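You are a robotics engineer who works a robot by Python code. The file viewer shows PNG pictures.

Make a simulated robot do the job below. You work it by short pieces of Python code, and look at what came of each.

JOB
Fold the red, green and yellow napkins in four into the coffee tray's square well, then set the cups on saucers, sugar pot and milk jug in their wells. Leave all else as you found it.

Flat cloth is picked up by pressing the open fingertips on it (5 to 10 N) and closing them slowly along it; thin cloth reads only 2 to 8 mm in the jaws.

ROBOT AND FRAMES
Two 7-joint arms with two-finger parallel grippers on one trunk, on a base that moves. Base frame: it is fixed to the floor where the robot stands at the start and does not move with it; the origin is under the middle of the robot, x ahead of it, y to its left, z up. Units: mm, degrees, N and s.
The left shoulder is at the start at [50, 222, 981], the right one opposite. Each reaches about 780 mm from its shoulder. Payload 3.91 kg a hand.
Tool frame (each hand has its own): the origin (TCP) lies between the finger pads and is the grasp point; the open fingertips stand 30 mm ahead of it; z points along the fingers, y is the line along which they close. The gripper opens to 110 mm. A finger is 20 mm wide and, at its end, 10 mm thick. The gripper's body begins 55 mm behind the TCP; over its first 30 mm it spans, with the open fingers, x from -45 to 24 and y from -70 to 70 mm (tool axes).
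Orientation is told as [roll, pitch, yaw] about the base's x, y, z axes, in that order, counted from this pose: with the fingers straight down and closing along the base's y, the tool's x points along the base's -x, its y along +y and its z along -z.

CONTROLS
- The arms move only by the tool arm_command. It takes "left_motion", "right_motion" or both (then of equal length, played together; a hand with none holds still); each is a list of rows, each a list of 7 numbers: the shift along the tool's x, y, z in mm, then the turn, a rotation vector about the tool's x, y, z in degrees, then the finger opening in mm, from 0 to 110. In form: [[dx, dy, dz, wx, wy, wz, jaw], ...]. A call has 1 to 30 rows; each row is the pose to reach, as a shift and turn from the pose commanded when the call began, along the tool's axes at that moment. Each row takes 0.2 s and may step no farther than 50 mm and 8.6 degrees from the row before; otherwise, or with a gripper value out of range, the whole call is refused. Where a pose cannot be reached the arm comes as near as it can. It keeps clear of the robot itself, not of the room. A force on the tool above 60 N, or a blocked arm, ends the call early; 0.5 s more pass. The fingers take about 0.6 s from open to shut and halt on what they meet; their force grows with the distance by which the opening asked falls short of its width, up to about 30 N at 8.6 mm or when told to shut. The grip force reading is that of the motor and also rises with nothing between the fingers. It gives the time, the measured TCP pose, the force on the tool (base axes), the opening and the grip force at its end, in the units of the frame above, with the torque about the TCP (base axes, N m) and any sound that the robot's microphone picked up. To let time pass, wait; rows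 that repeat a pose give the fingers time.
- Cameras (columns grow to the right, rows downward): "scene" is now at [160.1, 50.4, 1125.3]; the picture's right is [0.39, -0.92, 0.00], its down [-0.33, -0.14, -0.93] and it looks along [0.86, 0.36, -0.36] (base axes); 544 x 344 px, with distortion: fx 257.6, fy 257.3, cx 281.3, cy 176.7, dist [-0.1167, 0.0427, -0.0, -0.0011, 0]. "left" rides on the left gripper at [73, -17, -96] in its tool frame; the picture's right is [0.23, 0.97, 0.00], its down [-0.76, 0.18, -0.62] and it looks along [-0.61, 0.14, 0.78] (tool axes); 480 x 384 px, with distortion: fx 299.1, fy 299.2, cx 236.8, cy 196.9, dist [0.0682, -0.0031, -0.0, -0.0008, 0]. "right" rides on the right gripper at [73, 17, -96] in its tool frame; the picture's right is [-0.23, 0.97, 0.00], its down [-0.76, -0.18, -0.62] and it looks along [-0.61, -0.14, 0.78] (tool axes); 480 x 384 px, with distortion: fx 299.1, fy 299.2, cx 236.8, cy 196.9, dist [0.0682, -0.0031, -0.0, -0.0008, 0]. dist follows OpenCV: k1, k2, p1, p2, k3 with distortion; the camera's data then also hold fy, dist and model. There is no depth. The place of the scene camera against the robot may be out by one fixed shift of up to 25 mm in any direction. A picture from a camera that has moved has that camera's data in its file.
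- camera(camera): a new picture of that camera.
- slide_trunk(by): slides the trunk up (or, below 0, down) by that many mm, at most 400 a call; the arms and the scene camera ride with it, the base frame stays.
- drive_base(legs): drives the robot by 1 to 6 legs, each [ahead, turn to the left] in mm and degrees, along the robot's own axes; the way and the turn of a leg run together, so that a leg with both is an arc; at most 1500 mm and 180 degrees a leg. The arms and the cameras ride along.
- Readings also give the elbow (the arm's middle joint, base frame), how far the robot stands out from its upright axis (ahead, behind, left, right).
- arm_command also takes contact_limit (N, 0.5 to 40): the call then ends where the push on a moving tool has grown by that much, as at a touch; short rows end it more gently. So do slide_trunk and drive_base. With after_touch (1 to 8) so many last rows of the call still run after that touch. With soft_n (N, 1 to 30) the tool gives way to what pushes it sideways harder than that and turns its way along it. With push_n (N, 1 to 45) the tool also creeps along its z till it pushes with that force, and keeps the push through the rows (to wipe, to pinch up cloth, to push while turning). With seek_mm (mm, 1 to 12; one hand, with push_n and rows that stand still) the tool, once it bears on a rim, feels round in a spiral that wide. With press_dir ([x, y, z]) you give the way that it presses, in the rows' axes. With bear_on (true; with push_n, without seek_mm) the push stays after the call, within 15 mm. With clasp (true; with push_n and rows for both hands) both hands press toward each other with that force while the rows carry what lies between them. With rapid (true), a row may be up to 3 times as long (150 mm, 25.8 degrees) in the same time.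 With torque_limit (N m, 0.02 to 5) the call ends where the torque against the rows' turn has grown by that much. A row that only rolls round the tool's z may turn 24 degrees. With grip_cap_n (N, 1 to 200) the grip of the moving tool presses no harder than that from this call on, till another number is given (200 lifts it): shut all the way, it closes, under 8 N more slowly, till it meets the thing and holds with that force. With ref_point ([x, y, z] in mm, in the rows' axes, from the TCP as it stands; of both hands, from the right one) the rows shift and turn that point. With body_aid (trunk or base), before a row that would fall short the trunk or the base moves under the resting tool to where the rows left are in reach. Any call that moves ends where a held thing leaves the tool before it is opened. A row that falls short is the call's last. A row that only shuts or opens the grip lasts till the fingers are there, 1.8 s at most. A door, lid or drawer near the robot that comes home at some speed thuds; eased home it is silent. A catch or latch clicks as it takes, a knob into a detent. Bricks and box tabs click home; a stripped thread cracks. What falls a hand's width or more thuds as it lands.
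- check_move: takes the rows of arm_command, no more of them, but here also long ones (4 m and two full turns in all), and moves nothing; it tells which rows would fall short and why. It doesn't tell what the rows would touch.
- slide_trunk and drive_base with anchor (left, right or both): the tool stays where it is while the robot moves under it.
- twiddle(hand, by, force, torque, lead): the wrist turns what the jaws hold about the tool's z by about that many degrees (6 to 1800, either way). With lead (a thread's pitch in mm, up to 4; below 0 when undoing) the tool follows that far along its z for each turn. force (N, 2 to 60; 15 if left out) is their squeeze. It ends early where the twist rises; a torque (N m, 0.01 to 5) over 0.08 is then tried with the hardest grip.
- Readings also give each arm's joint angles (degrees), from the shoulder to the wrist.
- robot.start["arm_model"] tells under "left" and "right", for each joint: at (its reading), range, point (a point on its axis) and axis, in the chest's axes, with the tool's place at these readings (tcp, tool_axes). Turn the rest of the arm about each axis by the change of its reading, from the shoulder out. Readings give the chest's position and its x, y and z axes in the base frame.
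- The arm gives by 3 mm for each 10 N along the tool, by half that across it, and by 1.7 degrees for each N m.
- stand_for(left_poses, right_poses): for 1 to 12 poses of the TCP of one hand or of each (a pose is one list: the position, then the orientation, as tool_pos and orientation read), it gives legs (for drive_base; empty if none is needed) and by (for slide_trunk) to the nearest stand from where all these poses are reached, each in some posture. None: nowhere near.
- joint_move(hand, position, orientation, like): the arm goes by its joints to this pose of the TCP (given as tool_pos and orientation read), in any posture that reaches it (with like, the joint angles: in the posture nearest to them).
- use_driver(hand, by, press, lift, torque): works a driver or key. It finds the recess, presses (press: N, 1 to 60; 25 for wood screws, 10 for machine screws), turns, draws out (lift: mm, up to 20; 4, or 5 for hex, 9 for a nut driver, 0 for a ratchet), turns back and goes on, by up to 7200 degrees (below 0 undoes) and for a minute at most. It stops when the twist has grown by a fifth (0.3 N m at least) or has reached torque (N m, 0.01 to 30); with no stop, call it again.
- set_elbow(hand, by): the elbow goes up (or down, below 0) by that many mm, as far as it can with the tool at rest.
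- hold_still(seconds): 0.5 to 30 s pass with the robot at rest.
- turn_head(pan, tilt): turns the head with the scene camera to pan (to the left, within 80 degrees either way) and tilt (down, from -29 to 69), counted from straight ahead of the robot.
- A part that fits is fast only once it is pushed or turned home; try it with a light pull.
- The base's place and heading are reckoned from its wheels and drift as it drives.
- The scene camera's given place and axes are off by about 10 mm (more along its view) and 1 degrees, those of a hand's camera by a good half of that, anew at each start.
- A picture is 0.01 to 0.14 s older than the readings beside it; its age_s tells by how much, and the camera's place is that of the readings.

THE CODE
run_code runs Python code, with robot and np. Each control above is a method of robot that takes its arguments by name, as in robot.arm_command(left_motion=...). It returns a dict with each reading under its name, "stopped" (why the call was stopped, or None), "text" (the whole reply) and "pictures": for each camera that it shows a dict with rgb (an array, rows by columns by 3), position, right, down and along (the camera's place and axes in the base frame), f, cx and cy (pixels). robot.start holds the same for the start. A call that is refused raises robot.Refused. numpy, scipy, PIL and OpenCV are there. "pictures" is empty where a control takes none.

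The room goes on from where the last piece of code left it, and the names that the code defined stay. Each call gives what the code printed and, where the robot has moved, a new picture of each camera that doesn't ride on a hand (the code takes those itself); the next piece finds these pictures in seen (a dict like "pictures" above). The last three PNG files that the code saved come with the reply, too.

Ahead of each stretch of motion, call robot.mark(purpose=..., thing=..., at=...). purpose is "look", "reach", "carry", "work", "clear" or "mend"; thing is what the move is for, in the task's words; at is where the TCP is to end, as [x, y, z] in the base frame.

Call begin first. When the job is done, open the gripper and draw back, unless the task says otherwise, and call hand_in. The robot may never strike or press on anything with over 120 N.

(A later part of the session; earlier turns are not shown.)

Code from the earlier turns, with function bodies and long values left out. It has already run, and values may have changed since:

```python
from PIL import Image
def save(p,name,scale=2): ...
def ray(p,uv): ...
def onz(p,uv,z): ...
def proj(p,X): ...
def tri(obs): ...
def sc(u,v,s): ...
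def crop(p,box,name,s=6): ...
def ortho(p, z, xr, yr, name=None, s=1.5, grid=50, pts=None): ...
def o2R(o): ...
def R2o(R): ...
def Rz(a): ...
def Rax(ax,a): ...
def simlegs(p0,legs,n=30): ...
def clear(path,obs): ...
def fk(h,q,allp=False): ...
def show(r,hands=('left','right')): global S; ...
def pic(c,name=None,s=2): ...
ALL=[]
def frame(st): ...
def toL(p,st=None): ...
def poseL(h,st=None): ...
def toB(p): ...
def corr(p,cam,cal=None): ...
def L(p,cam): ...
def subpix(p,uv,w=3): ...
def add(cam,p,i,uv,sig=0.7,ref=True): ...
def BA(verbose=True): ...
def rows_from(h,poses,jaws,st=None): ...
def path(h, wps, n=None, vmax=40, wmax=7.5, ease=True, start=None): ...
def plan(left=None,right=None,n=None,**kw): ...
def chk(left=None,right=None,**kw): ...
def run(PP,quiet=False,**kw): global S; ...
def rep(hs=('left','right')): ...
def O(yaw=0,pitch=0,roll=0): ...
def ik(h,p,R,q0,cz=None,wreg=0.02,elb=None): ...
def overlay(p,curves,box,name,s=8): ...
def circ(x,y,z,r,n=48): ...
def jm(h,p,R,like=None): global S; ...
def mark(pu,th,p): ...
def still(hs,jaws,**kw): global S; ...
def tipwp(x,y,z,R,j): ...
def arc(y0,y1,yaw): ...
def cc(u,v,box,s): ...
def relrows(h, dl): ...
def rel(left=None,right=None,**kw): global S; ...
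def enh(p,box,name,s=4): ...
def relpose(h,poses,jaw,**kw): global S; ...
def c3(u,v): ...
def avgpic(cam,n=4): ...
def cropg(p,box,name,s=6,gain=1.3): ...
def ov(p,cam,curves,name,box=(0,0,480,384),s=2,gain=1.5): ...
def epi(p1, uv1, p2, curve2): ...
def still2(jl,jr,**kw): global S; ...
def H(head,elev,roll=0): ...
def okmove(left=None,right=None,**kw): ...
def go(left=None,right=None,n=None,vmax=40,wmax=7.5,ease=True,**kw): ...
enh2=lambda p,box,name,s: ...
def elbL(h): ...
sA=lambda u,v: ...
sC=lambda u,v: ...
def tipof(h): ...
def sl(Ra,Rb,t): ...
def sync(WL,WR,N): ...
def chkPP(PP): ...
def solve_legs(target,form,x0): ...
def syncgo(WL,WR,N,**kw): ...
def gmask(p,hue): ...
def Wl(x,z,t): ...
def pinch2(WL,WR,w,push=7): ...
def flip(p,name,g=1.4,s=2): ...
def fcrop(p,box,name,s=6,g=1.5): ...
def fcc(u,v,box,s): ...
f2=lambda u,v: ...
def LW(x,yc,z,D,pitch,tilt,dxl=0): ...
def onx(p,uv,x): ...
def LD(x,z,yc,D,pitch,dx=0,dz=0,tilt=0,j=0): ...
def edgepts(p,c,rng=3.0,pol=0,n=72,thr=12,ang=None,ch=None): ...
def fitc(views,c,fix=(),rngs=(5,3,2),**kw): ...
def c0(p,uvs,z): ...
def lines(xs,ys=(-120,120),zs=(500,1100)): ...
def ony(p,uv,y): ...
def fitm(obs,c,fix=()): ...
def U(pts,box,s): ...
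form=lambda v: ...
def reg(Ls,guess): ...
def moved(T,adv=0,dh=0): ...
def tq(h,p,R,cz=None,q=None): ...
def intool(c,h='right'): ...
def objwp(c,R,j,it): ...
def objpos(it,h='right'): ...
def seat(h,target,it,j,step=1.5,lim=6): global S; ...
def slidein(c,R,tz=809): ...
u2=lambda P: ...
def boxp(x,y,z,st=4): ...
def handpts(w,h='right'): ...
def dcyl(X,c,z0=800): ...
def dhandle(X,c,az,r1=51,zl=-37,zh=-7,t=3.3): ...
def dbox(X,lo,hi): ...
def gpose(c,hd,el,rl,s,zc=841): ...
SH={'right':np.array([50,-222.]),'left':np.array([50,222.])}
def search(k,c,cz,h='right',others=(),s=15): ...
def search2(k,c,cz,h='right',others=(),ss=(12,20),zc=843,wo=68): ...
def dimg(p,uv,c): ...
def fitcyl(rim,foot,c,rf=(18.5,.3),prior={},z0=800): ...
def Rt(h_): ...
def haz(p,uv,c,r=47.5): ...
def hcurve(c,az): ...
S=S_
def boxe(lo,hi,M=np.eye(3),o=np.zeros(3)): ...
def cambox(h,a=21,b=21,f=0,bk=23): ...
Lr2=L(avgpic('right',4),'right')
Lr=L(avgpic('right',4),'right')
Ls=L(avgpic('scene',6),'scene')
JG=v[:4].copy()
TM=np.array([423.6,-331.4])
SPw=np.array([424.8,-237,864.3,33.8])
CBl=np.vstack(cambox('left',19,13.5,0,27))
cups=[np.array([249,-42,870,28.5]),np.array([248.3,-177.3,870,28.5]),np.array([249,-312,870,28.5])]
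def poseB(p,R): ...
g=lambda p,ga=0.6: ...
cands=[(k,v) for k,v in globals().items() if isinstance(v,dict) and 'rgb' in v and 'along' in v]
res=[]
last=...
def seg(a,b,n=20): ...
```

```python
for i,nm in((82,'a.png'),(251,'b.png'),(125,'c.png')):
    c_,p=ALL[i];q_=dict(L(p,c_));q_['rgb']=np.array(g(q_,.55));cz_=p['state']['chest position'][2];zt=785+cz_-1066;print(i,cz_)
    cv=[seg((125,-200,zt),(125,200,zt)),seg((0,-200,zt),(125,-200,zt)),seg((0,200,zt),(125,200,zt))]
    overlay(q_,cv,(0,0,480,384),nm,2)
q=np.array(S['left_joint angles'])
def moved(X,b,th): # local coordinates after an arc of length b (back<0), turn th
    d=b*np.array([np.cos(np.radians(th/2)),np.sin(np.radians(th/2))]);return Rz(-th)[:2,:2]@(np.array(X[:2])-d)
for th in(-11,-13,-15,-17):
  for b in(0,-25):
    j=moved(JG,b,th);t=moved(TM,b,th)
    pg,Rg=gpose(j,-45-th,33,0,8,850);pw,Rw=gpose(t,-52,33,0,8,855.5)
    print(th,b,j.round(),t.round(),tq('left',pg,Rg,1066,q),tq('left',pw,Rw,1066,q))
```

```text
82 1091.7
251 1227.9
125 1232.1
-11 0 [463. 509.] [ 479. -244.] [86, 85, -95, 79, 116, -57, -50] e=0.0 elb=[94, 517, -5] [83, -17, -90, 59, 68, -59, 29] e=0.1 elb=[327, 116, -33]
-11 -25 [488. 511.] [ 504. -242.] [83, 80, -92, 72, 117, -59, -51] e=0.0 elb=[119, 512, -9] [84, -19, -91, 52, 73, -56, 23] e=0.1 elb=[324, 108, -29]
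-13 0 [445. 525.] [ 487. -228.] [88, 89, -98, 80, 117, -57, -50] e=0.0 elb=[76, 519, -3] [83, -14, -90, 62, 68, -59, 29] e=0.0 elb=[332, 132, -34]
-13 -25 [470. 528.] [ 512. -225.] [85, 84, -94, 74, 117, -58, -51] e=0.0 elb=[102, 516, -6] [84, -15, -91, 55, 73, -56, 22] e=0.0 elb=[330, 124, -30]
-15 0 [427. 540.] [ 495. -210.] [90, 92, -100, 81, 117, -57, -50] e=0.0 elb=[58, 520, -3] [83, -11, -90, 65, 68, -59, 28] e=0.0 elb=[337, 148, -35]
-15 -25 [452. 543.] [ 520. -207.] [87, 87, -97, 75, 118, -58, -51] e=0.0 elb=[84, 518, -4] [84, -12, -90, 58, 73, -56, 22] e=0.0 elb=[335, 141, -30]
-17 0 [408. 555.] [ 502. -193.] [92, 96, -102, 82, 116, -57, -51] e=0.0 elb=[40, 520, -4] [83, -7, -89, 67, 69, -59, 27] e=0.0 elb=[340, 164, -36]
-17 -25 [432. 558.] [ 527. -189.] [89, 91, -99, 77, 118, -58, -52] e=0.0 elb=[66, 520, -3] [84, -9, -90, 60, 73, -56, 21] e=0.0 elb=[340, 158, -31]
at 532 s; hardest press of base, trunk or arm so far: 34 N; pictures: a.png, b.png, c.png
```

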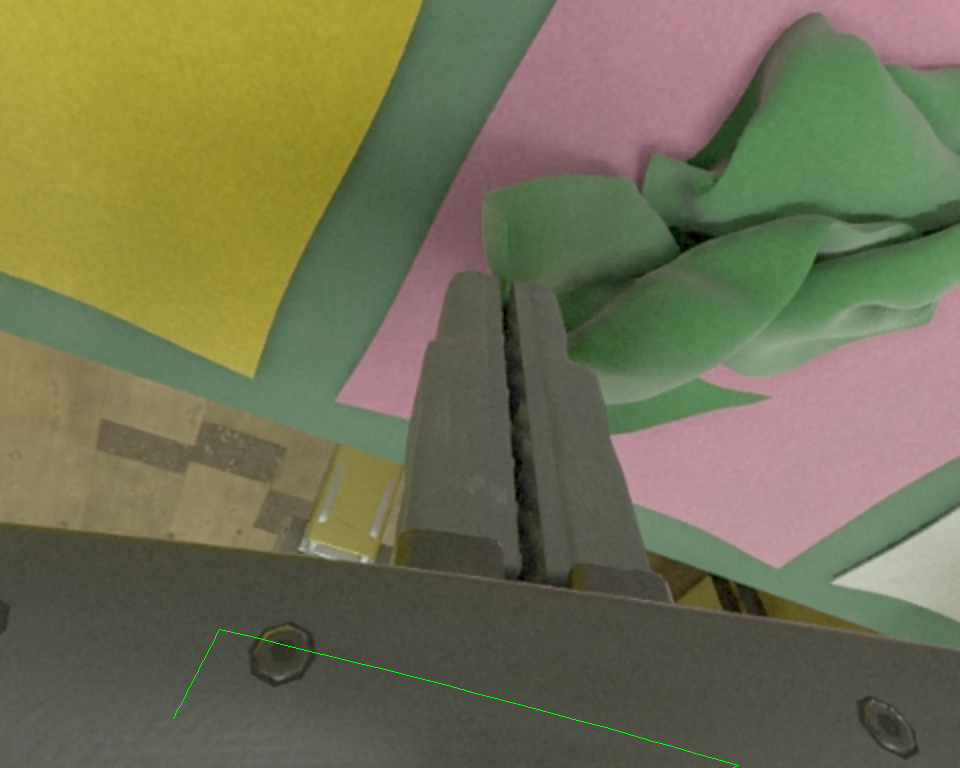

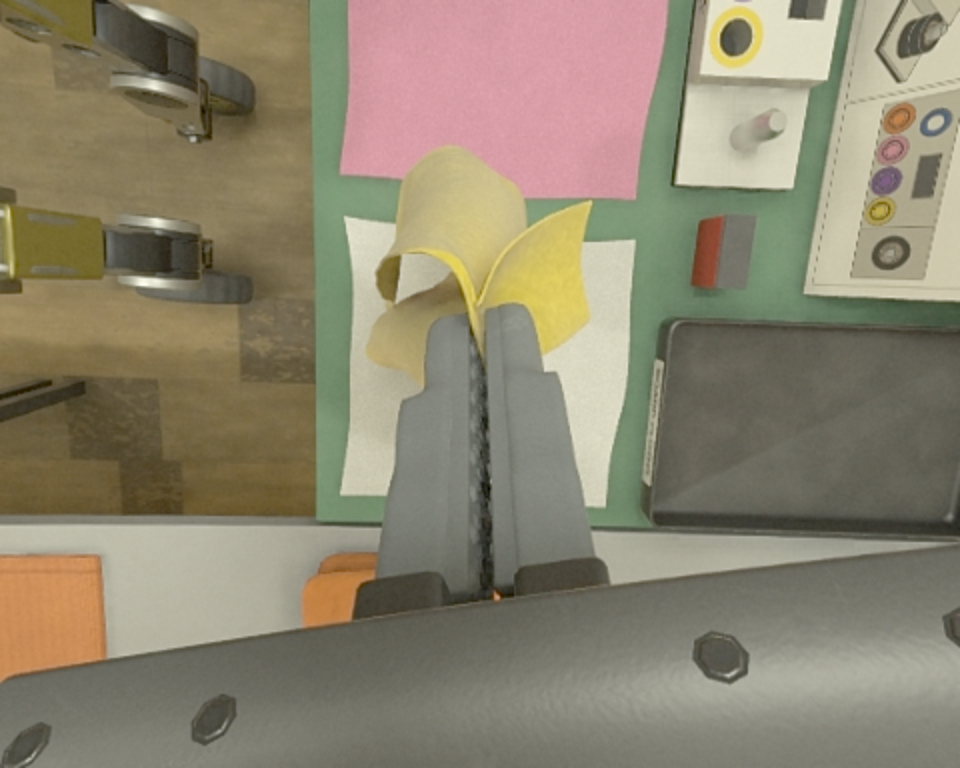

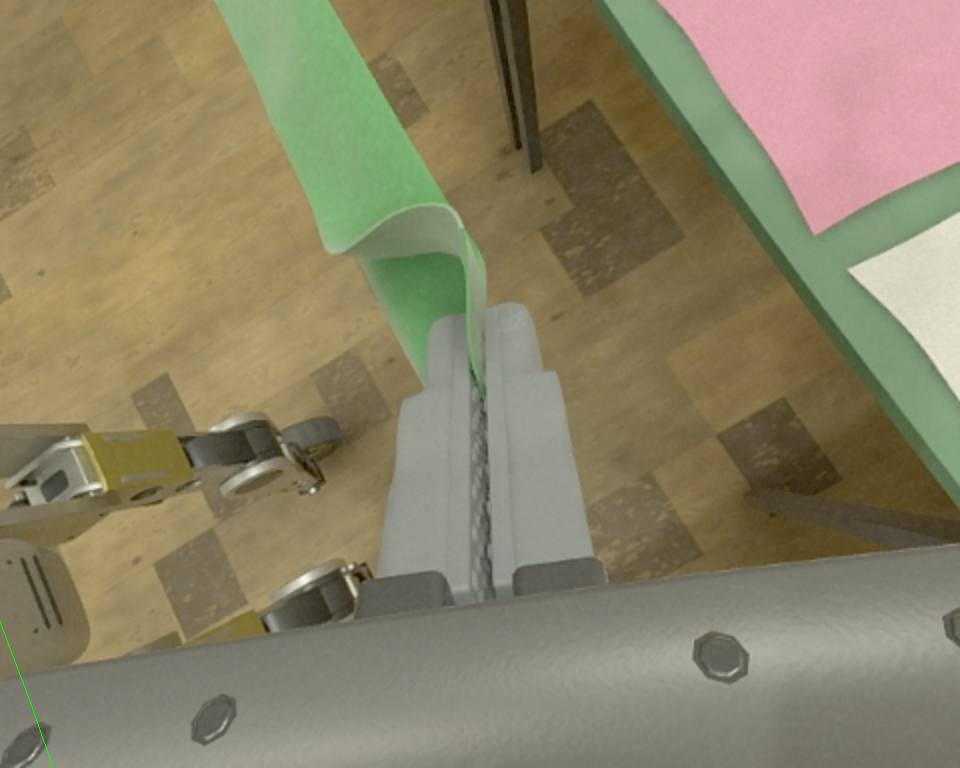

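```python
def L2B(X): c,h=frame(S);return Rz(h)@np.array(X[:3],float)+c
def B2L(X): c,h=frame(S);return Rz(-h)@(np.array(X[:3],float)-c)
keep={'JG':L2B(JG),'TM':L2B([*TM,810]),'SPw':L2B(SPw),'c1':L2B(cups[0]),'c2':L2B(cups[1]),'c3':L2B(cups[2])};h_old=frame(S)[1]
LsOld=Ls;LrOld=Lr
mark('reach','milk jug',[*JG[:2],857])
S=robot.drive_base(legs=[[-20,-13]]);rep(['left','right'])
print(S['robot x, y, heading'],frame(S)[1]-h_old,{k:B2L(v).round(1) for k,v in keep.items()})
Ls=L(avgpic('scene',6),'scene');Lr=L(avgpic('right',4),'right');Ll=L(avgpic('left',3),'left')
JG=np.r_[B2L(keep['JG']),25.1];TM=B2L(keep['TM'])[:2];SPw=np.r_[B2L(keep['SPw']),33.6]
overlay(Ls,[circ(*JG),circ(JG[0],JG[1],800,26),circ(*TM,810,28.2),circ(*SPw)],(0,0,544,344),'a.png',2)
Image.fromarray(Lr['rgb']).resize((960,768),Image.LANCZOS).save('b.png')
```

```text
t 533.1 stopped: None chestz 1066.1 ['hardest press of base, trunk or arm so far: 34 N', 'stops so far: 1']
  left [500.2 300.1 890.5] [  0.    0.1 -65. ] F [-2.1 -0.3  1.8] w 51.0 g 0.1 q [ 96  52 -96  86  94 -89 -31]
  right [ 309.5 -409.   959.1] [ -0.3 -35.1  47.7] F [ 1.2  1.1 -0.1] w 81.8 g 0.1 q [ 51 120 -57 120 134 -56 -55]
[154.1, 284.2, -2.2] -12.5303113511712 {'JG': array([469.3, 523.2, 872.6]), 'TM': array([ 505. , -229.5,  810. ]), 'SPw': array([ 485.7, -137. ,  864.3]), 'c1': array([271.8,  15.2, 870. ]), 'c2': array([ 300.5, -117.1,  870. ]), 'c3': array([ 330.4, -248.4,  870. ])}
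at 533 s; hardest press of base, trunk or arm so far: 34 N; pictures: scene, a.png, b.png
```

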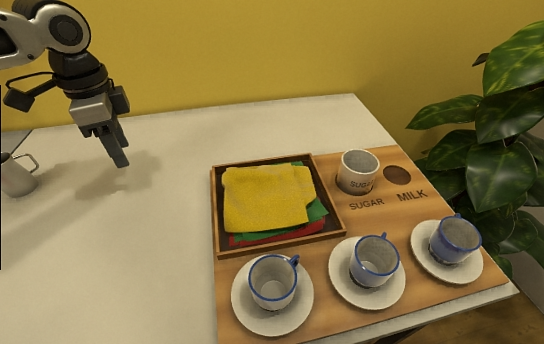

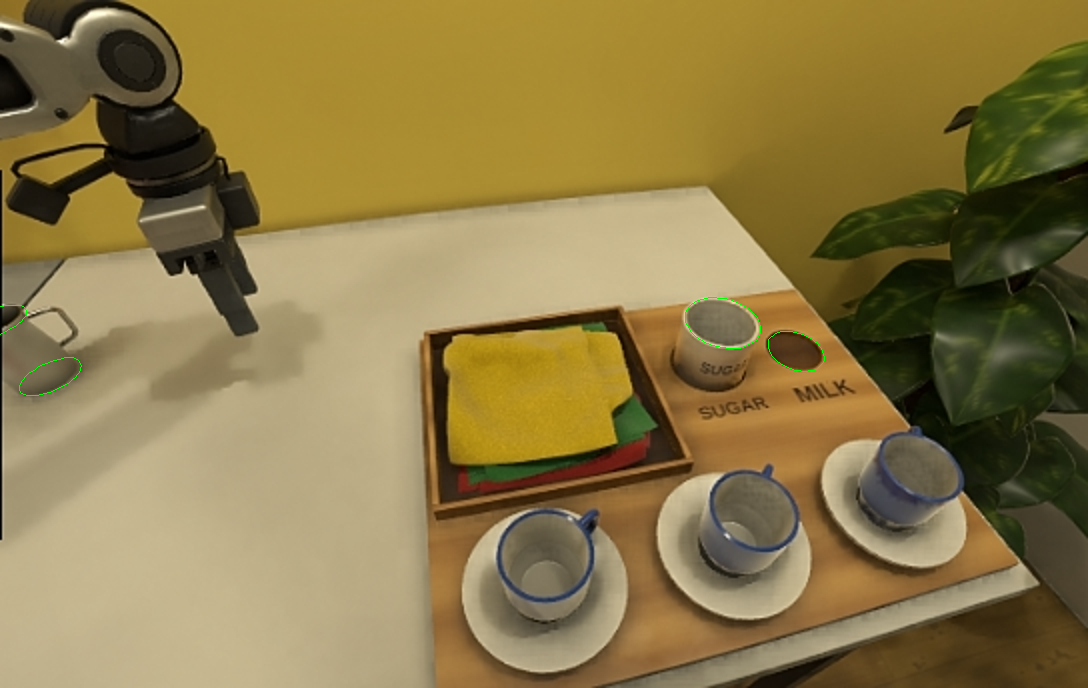

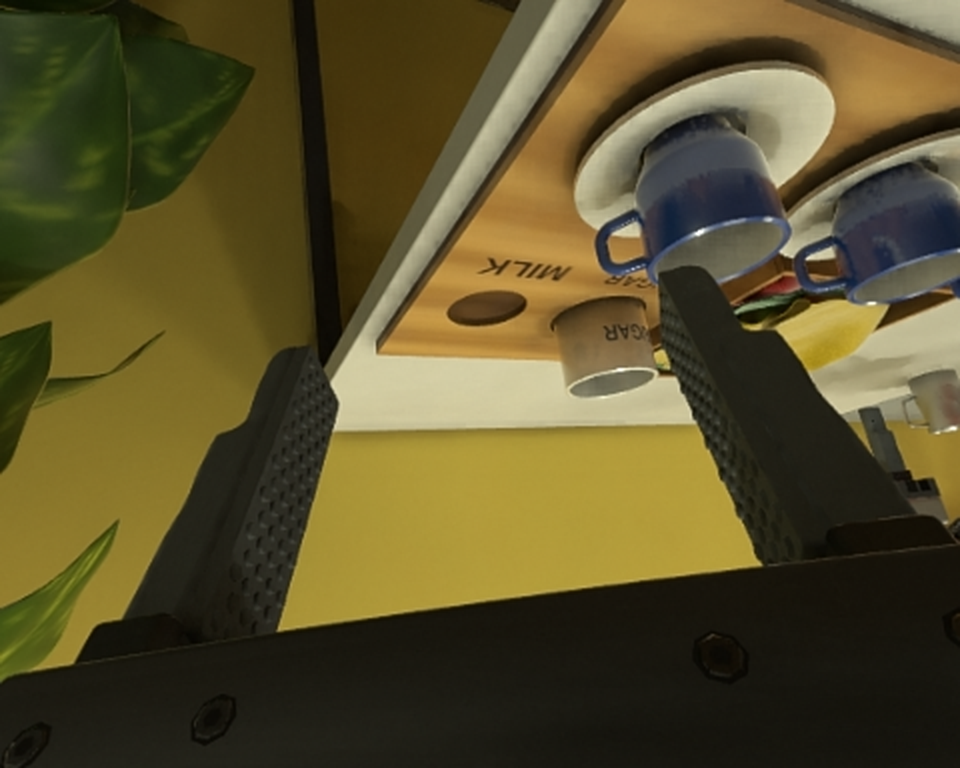

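```python
box=(0,140,60,210)
cropg(Ls,box,'a.png',14,1.3)
def jh(c,az): 
    M=np.array([[24,858],[44,858],[48,853],[48,832],[44,826],[25,822]]);return np.c_[c[0]+M[:,0]*np.cos(np.radians(az)),c[1]+M[:,0]*np.sin(np.radians(az)),M[:,1]]
overlay(Ls,[circ(*JG),circ(JG[0],JG[1],800,26),jh(JG,-34)],box,'b.png',14)
overlay(Lr,[circ(*JG),circ(JG[0],JG[1],800,26),jh(JG,-34)],(440,175,480,225),'c.png',18)
WMk=fitc([Ls],[*TM,810.5,28.2],fix=(2,),pol=1,ch=(1,0,0),rngs=(3,2));fitc([Lr],[*TM,810.5,28.2],fix=(2,),pol=1,ch=(1,0,0),rngs=(3,2));fitc([Ls,Lr],[*TM,810.5,28.2],pol=1,ch=(1,0,0),rngs=(3,2))
```

```text
[ 505.8 -227.3  810.5   28.1] [72] med 0.07
[ 505.9 -228.1  810.5   28. ] [72] med 0.09
[ 506.3 -227.5  810.2   28.1] [72, 72] med 0.08
at 533 s; hardest press of base, trunk or arm so far: 34 N; pictures: a.png, b.png, c.png
```

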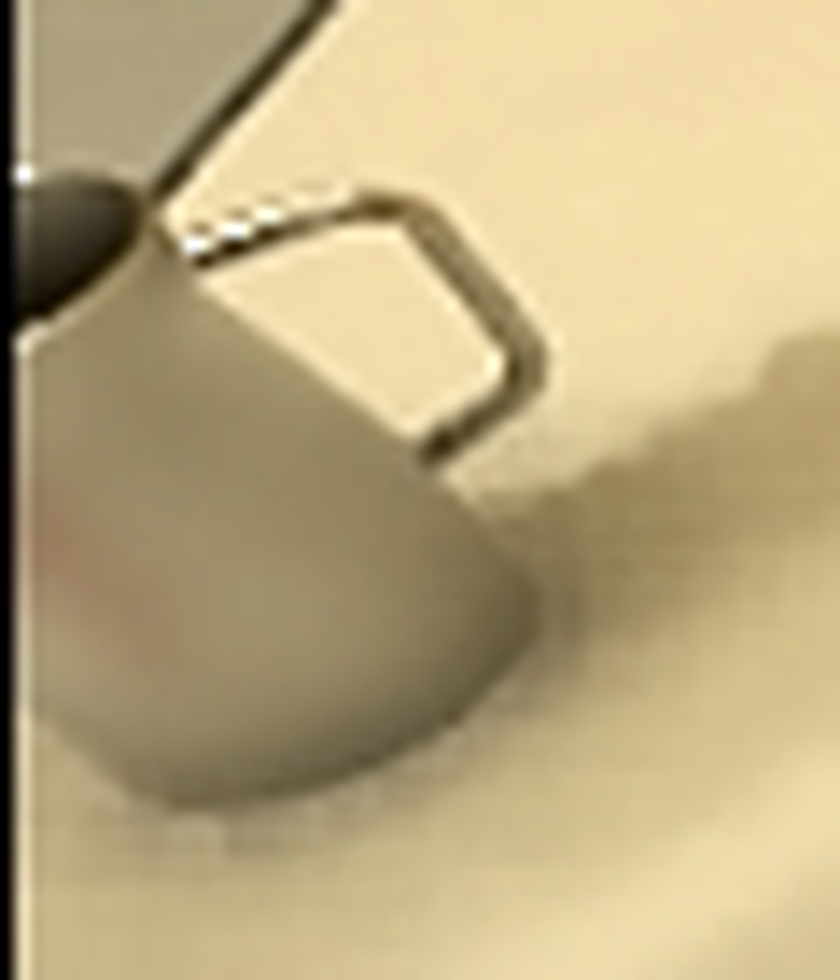

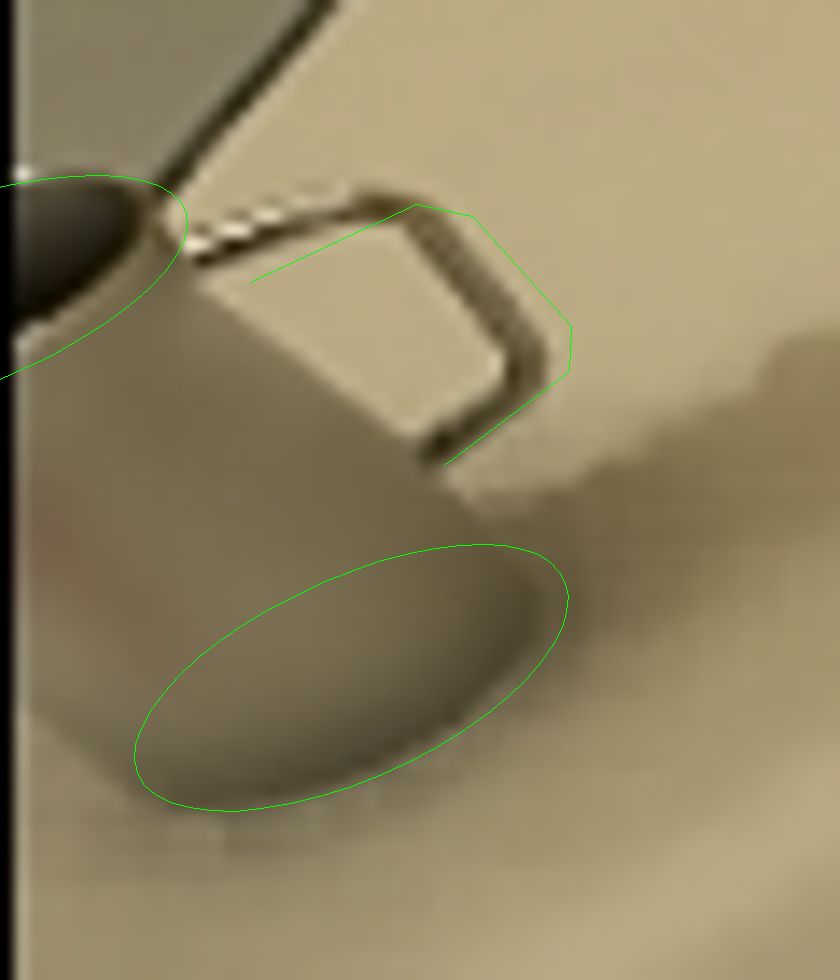

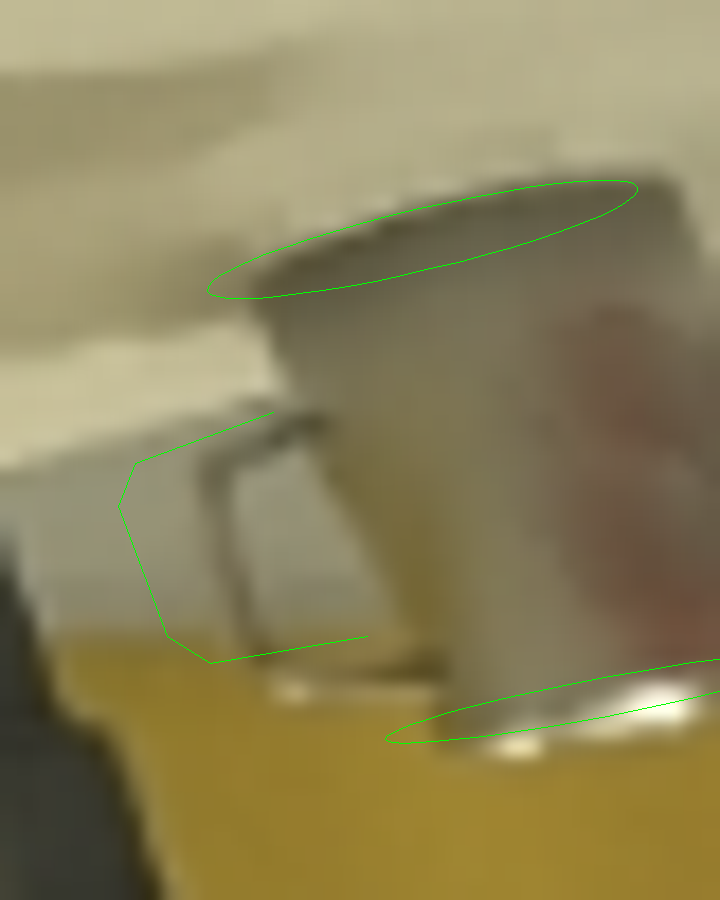

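```python
TM=np.array([506.0,-227.6]);JG=np.array([467.5,526,873,23.5])
hd0=-37
pg,Rg=gpose(JG,hd0,33,0,8,850);pp=pg-68*Rg[:,2]
mark('reach','milk jug',pg)
W=[(np.array([465,420,935.]),H(-52,16),62),(np.array([436,525,928.]),H(-39,31),70),(pp,Rg,70)]
chk(left=W,vmax=35)
go(left=W,vmax=35)
Ll=L(avgpic('left',4),'left');Ls=L(avgpic('scene',3),'scene')
box=(110,0,370,280)
overlay(Ll,[circ(*JG),circ(JG[0],JG[1],800,26),jh(JG,-38)],box,'a.png',4)
cropg(Ll,box,'b.png',4,1.2)
```

```text
9 every row is in reach
t 535.4 stopped: None chestz 1066.1 ["left joints allow a turn about the tool's z of: [110.0, -220.0]", 'hardest press of base, trunk or arm so far: 34 N', 'stops so far: 1']
  left [433.8 550.6 913.8] [ -0.3 -33.  -37. ] F [-0.5  0.7  1.8] w 69.4 g 0.0 q [ 88  88 -86  73 117 -72 -56]
at 535 s; hardest press of base, trunk or arm so far: 34 N; pictures: scene, a.png, b.png
```

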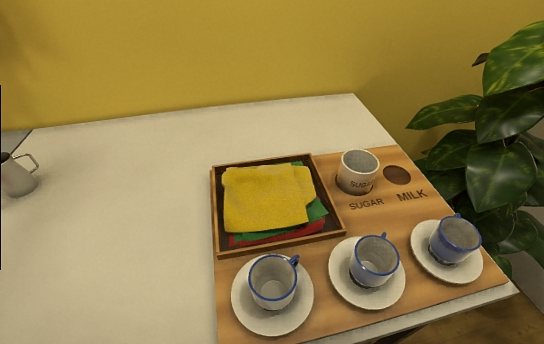

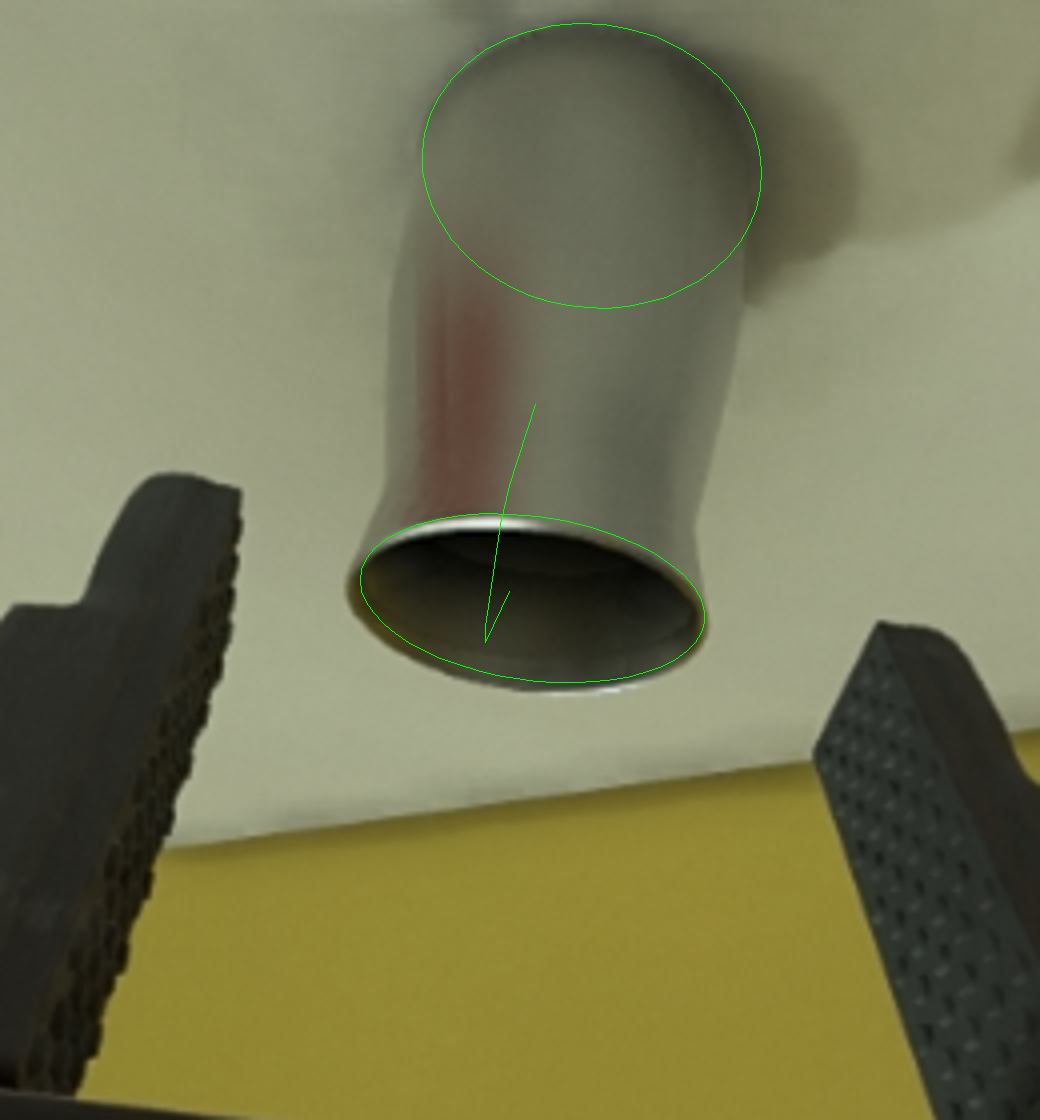

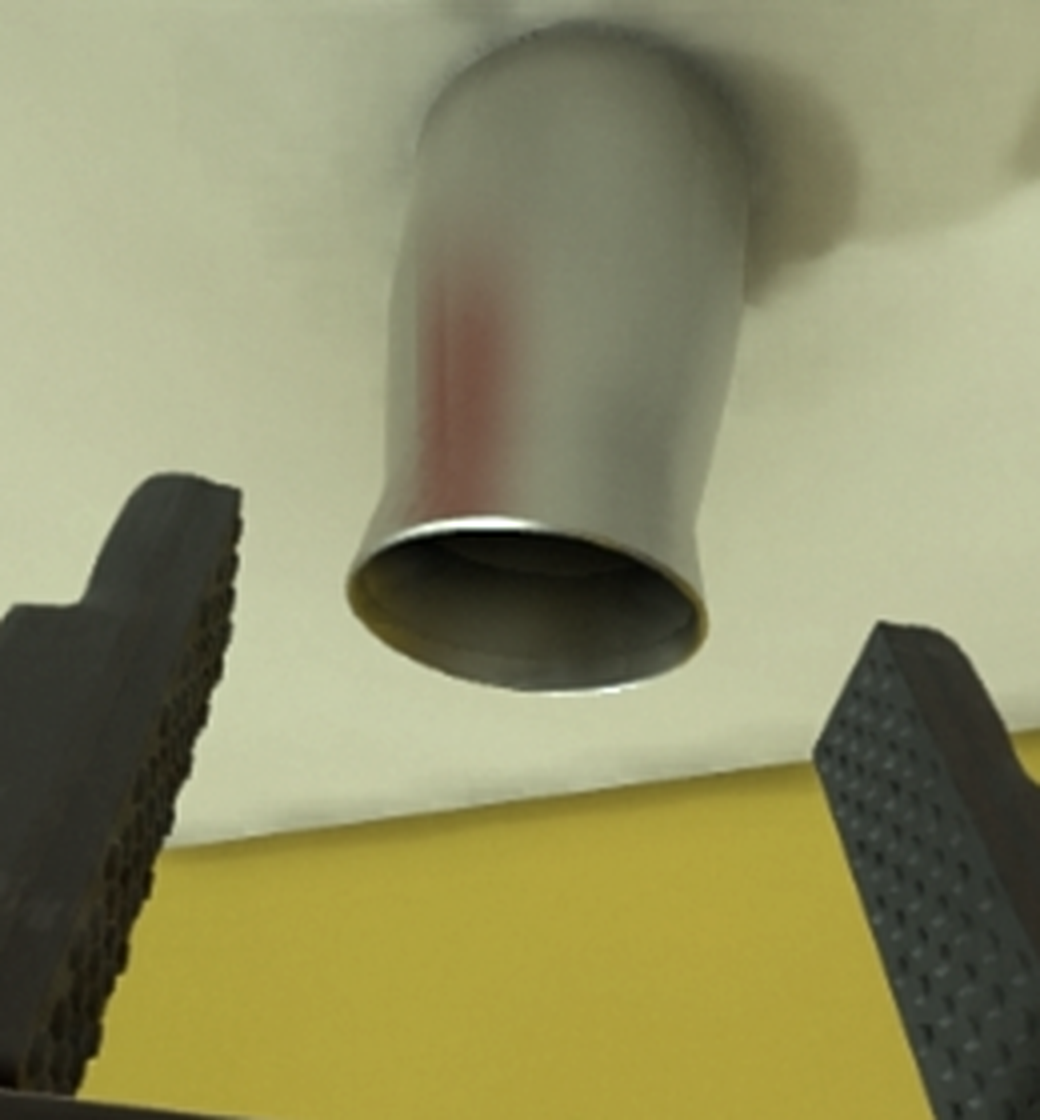

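```python
rim=[(347,588),(362,556),(410,528),(480,517),(560,526),(640,555),(692,592),(709,628),(690,663),(640,685),(565,694),(480,683),(400,652),(360,620)]
foot=[(418,150),(432,105),(475,60),(530,33),(590,25),(660,42),(715,85),(745,140)]
v=fitcyl([(Ll,U(rim,box,4))],[(Ll,U(foot,box,4))],JG,rf=(26,.1))
JG=v[:4].copy()
def prof(p,uv,c):
    d=ray(p,uv)[0];o=p['position'];t=-((o[:2]-c[:2])@d[:2])/(d[:2]@d[:2]);X=o+d*t;return round(X[2],1),round(np.hypot(*(X[:2]-c[:2])),1)
Lf=[(416,170),(402,240),(391,290),(386,370),(385,450),(384,490),(368,530),(350,575)]
Rt_=[(748,190),(746,260),(741,330),(727,400),(710,470),(695,520),(698,565),(707,615)]
print([prof(Ll,u,JG) for u in U(Lf,box,4)]);print([prof(Ll,u,JG) for u in U(Rt_,box,4)])
overlay(Ll,[circ(*JG),circ(JG[0],JG[1],800,v[4])],box,'a.png',4)
```

```text
[467.4 525.4 874.4  24.6  25.6] rms 0.43
[(np.float64(806.2), np.float64(25.6)), (np.float64(819.1), np.float64(25.8)), (np.float64(828.1), np.float64(26.0)), (np.float64(841.2), np.float64(24.6)), (np.float64(853.6), np.float64(22.7)), (np.float64(859.8), np.float64(21.8)), (np.float64(866.4), np.float64(23.0)), (np.float64(873.7), np.float64(24.2))]
[(np.float64(800.8), np.float64(24.8)), (np.float64(813.8), np.float64(25.4)), (np.float64(826.2), np.float64(25.6)), (np.float64(838.1), np.float64(24.6)), (np.float64(849.5), np.float64(23.1)), (np.float64(857.5), np.float64(21.7)), (np.float64(864.6), np.float64(22.7)), (np.float64(872.2), np.float64(24.5))]
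at 535 s; hardest press of base, trunk or arm so far: 34 N; pictures: a.png
```

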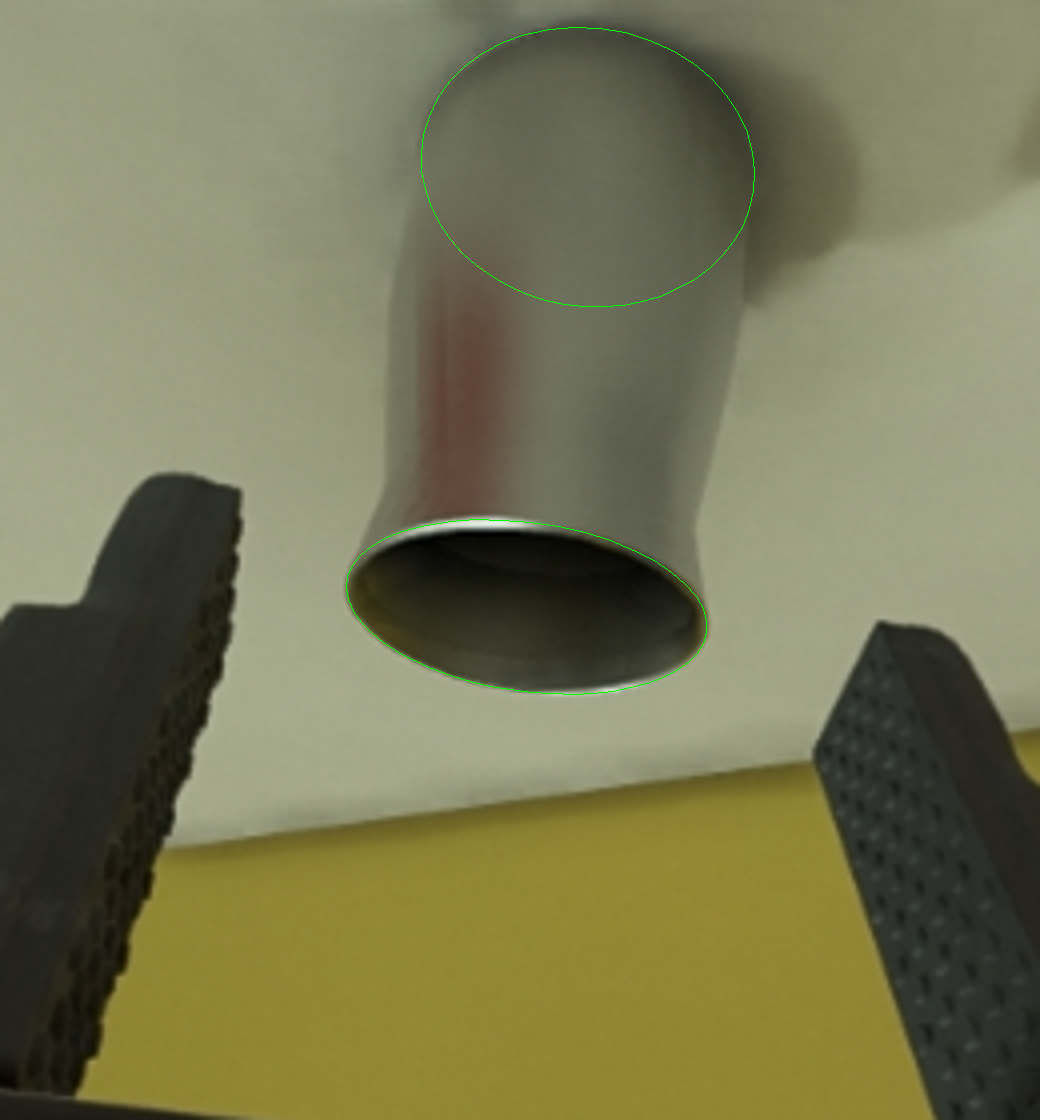

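```python
q=np.array(S['left_joint angles'])
sh=TM-B2L(keep['TM'])[:2]
SPw=np.r_[B2L(keep['SPw'])+[*sh,0],33.8];cups=[np.r_[B2L(keep[k])+[*sh,0],28.5] for k in('c1','c2','c3')]
Fj,Bj=handpts(64,'left')
for el in (29,31,33):
  pg,Rg=gpose(JG,hd0,el,0,8,862);print('grasp',el,tq('left',pg,Rg,1066,q))
  for hd in (-38,-45,-52):
    pw,Rw=gpose(TM,hd,el,0,8,867.5);D=np.linalg.norm(pw-190*Rw[:,2]-np.r_[SH['left'],1066])
    XF=Fj@Rw.T+pw;XB=Bj@Rw.T+pw
    print('  place',hd,el,round(D),tq('left',pw,Rw,1066,q),'clr',round(float(dcyl(XF,SPw))),round(float(dcyl(XB,SPw))),round(float(dcyl(CBl@Rw.T+pw,SPw))),round(min(float(dcyl(XB,c)) for c in cups)))
```

```text
grasp 29 [83, 82, -88, 72, 113, -66, -53] e=0.0 elb=[111, 514, -7]
  place -38 29 546 [88, -21, -93, 51, 72, -64, 38] e=0.1 elb=[321, 99, -11] clr 25 47 64 64
  place -45 29 545 [88, -19, -93, 51, 76, -61, 30] e=0.1 elb=[324, 105, -10] clr 29 47 56 73
  place -52 29 546 [88, -18, -93, 51, 81, -59, 20] e=0.1 elb=[326, 110, -10] clr 34 41 50 73
grasp 31 [82, 83, -88, 72, 116, -65, -54] e=0.0 elb=[108, 515, -7]
  place -38 31 540 [87, -19, -92, 54, 69, -62, 41] e=0.1 elb=[324, 105, -14] clr 24 45 62 62
  place -45 31 539 [87, -18, -93, 54, 73, -60, 32] e=0.1 elb=[327, 112, -13] clr 29 45 54 71
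  place -52 31 540 [88, -17, -93, 54, 78, -58, 22] e=0.1 elb=[329, 118, -12] clr 33 38 47 72
grasp 33 [82, 83, -88, 72, 118, -63, -56] e=0.0 elb=[104, 515, -7]
  place -38 33 534 [86, -18, -92, 57, 66, -62, 43] e=0.1 elb=[326, 111, -18] clr 23 43 60 61
  place -45 33 534 [87, -16, -92, 57, 70, -59, 34] e=0.1 elb=[329, 119, -17] clr 28 42 51 69
  place -52 33 535 [87, -15, -93, 57, 76, -56, 24] e=0.0 elb=[331, 125, -16] clr 32 35 44 70
at 535 s; hardest press of base, trunk or arm so far: 34 N; pictures: none, as the robot has not moved
```

```python
pg,Rg=gpose(JG,hd0,32,0,8,862)
mark('reach','milk jug',pg)
go(left=[(pg,Rg,66)],vmax=22)
still(['left'],[52,37,37])
IT=intool([*JG[:2],800],'left');_,Rh=poseL('left');print(IT)
mark('carry','milk jug',objwp([*TM,805.5],Rt(-48),37,IT)[0])
go(left=[objwp([JG[0],JG[1]-3,813],Rh,37,IT)],vmax=15)
Ll=L(avgpic('left',3),'left');o=objpos(IT,'left');print(o)
overlay(Ll,[circ(o[0],o[1],o[2]+74.4,24.6),circ(*o,25.6)],(100,0,380,320),'a.png',3)
```

```text
t 536.7 stopped: None chestz 1066.1 ["left joints allow a turn about the tool's z of: [110.0, -230.0]", 'hardest press of base, trunk or arm so far: 34 N', 'stops so far: 1']
  left [464.3 528.  868.1] [  0.4 -32.  -37.1] F [-0.8 -1.2  0.3] w 66.4 g 0.0 q [ 83  83 -89  72 117 -63 -55]
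t 537.8 stopped: None chestz 1066.1 ["left joints allow a turn about the tool's z of: [110.0, -230.0]", 'hardest press of base, trunk or arm so far: 34 N', 'stops so far: 1']
  left [464.2 527.9 868.8] [  0.4 -32.  -37.1] F [-0.8 -0.8  0.2] w 48.2 g 29.7 q [ 83  83 -89  73 117 -63 -55]
[33.  -0.5 60.5]
t 538.6 stopped: None chestz 1066.1 ["left joints allow a turn about the tool's z of: [120.0, -220.0]", 'hardest press of base, trunk or arm so far: 34 N', 'stops so far: 1']
  left [464.3 525.2 881.4] [  0.3 -31.9 -37.1] F [-0.7  0.1  0.3] w 48.2 g 29.5 q [ 84  83 -88  74 115 -65 -53]
[467.4 522.6 812.6]
at 539 s; hardest press of base, trunk or arm so far: 34 N; pictures: scene, a.png
```

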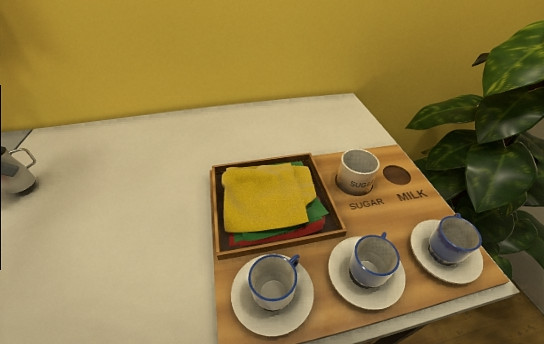

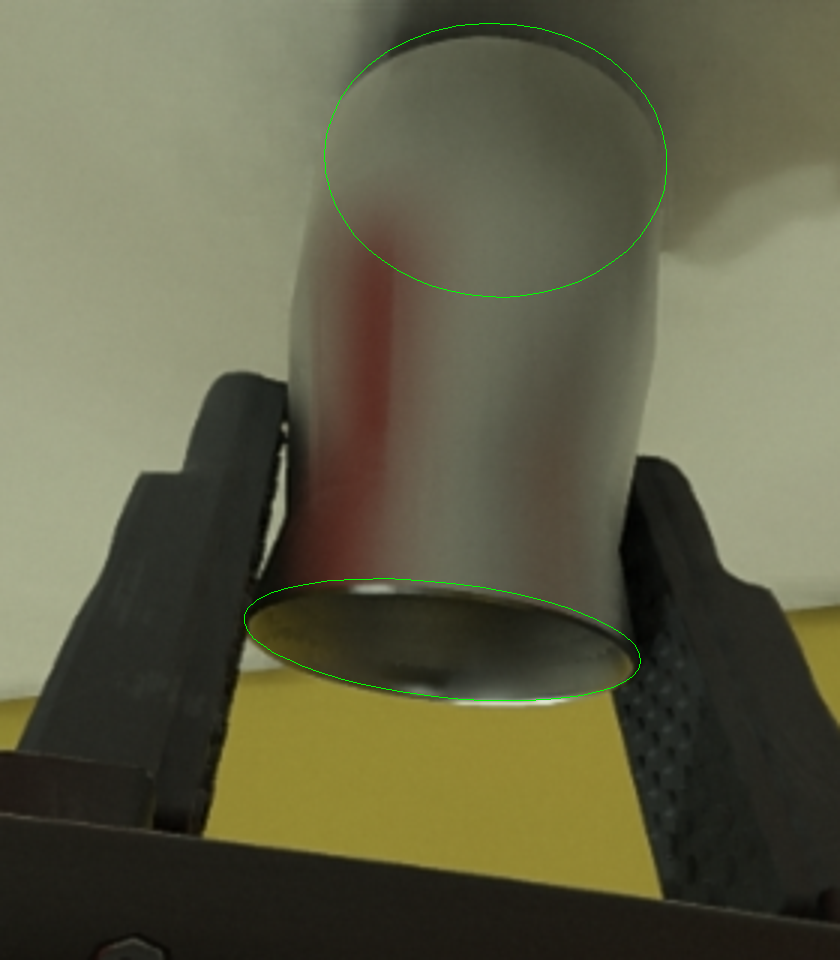

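```python
IT=np.array([32.6,0,60.6])
W=[objwp([470,470,848],Rt(-37),37,IT),objwp([490,200,878],Rt(-40),37,IT),objwp([502,-70,888],Rt(-45),37,IT),objwp([506,-195,887],Rt(-48),37,IT),objwp([*TM,866],Rt(-48),37,IT),objwp([*TM,838],Rt(-48),37,IT),objwp([*TM,821],Rt(-48),37,IT)]
chk(left=W,vmax=30)
PP=plan(W,None,vmax=30)['left'][0];print(len(PP))
mn=[]
for p,R in PP:
    o=p+R@IT;X=circ(o[0],o[1],o[2],26);mn.append(round(float(dcyl(X,SPw))))
print(mn)
```

```text
32 every row is in reach
32
[590, 572, 550, 526, 500, 475, 448, 421, 394, 366, 339, 311, 285, 258, 231, 205, 178, 152, 126, 100, 74, 50, 30, 24, 24, 23, 23, 23, 31, 35, 35, 35]
at 539 s; hardest press of base, trunk or arm so far: 34 N; pictures: scene
```

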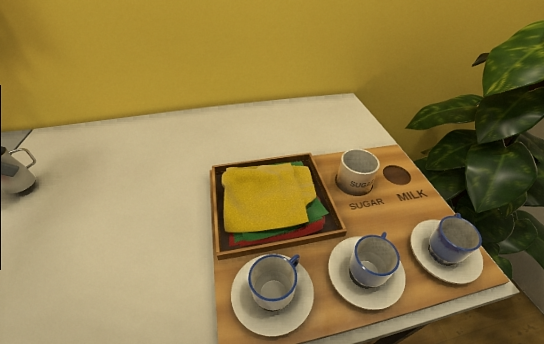

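```python
print(len(plan(W,None,vmax=33)['left'][0]))
go(left=W,vmax=33)
Ll=L(avgpic('left',4),'left');Ls=L(avgpic('scene',4),'scene');Lr=L(avgpic('right',4),'right');o=objpos(IT,'left');print(o)
cv=[circ(o[0],o[1],o[2]+74.4,24.6),circ(*o,25.6),circ(*TM,810.3,28.1)]
overlay(Ll,cv,(100,0,380,320),'a.png',3)
overlay(Ls,cv,(350,110,450,200),'b.png',9)
overlay(Lr,cv,(205,130,290,225),'c.png',10)
```

```text
29
t 544.8 stopped: None chestz 1066.1 ["left joints allow a turn about the tool's z of: [200.0, -150.0]", 'hardest press of base, trunk or arm so far: 34 N', 'stops so far: 1']
  left [ 504.3 -224.2  891. ] [  0.6 -32.1 -48.1] F [-0.9  1.4  0.5] w 47.9 g 29.8 q [ 89 -17 -92  56  75 -60  29]
[ 507.8 -227.1  822.3]
at 545 s; hardest press of base, trunk or arm so far: 34 N; pictures: scene, a.png, b.png, c.png
```

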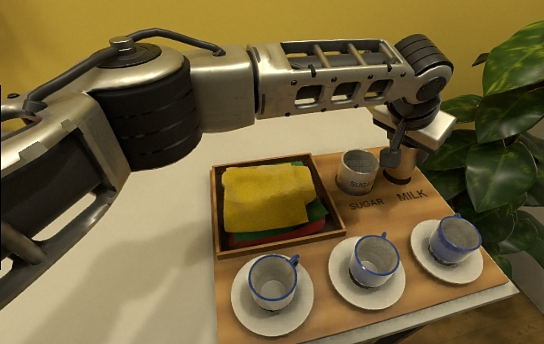

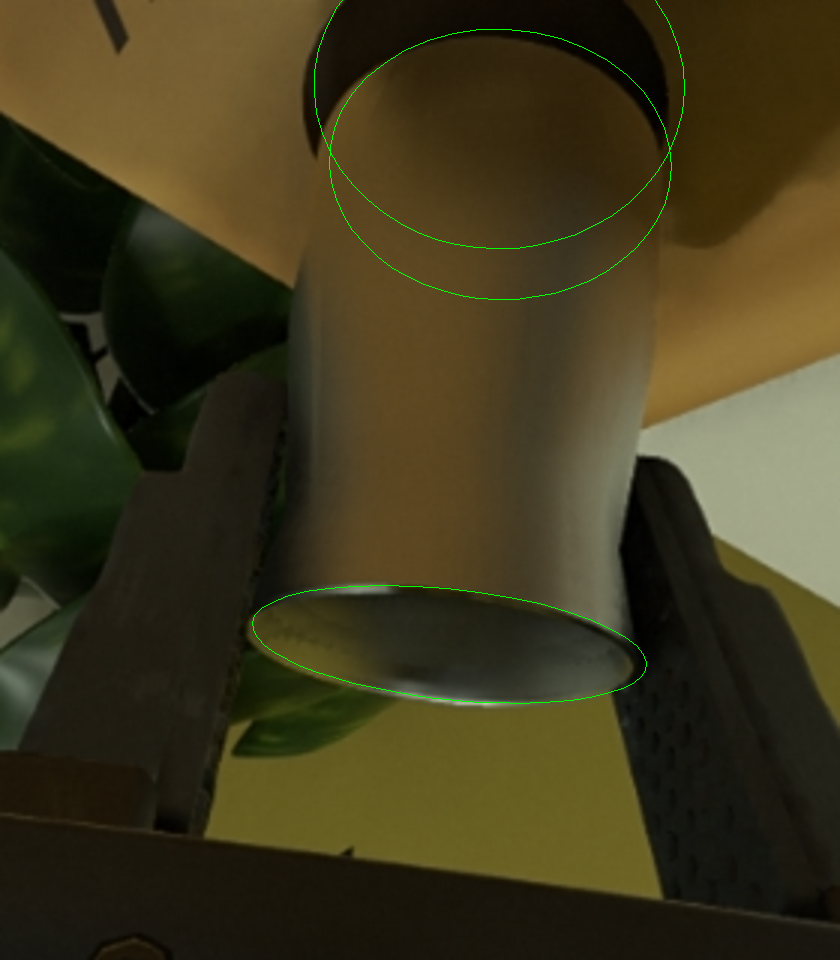

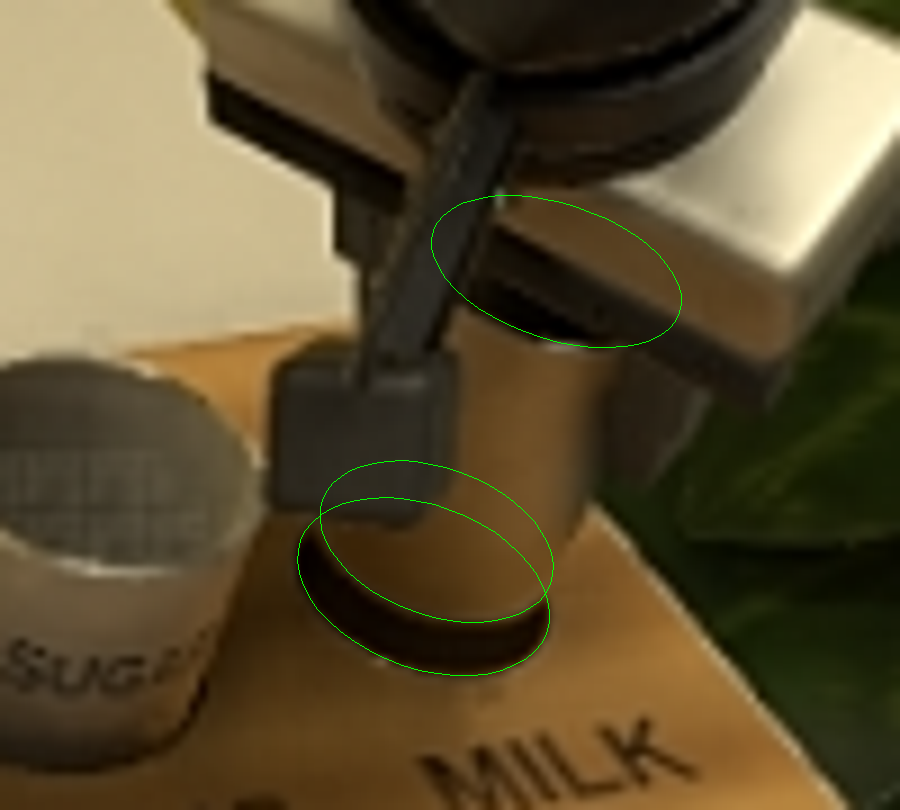

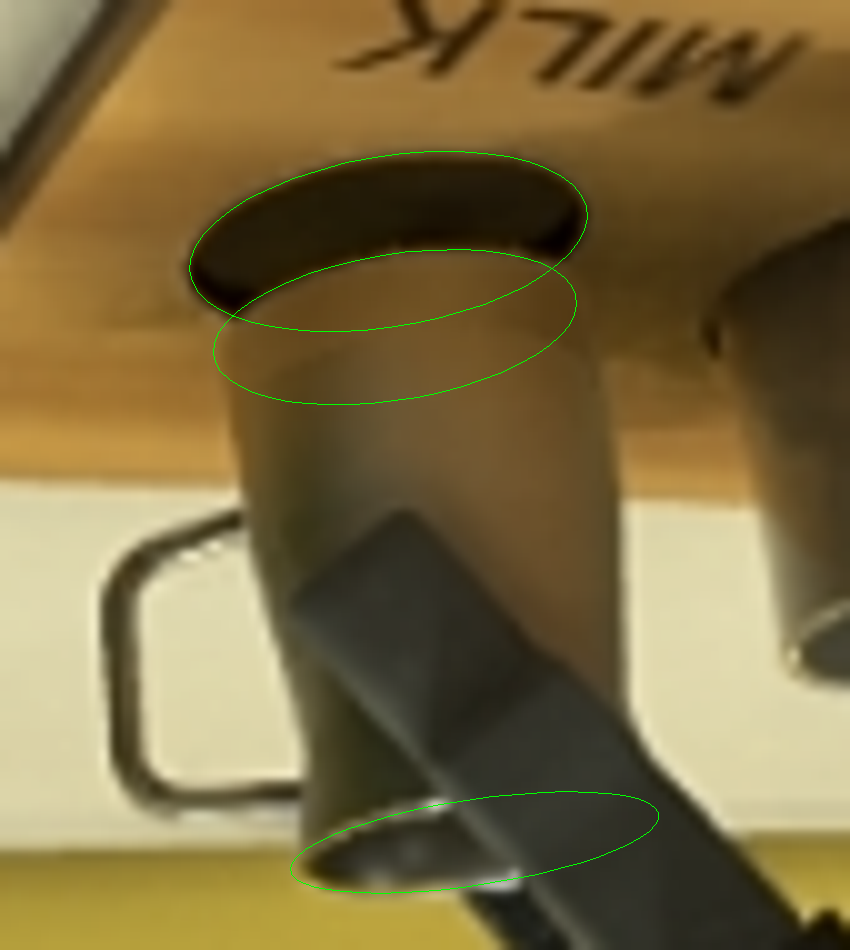

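```python
def arcfit(p,c,**kw):
    return fitc([p],c,fix=(2,3),**kw)
cropg(Ll,(185,0,340,80),'a.png',8,2.2)
cropg(Ls,(378,162,418,190),'b.png',28,2.2)
cropg(Lr,(218,140,270,172),'c.png',22,2.2)
```

```text
at 545 s; hardest press of base, trunk or arm so far: 34 N; pictures: a.png, b.png, c.png
```

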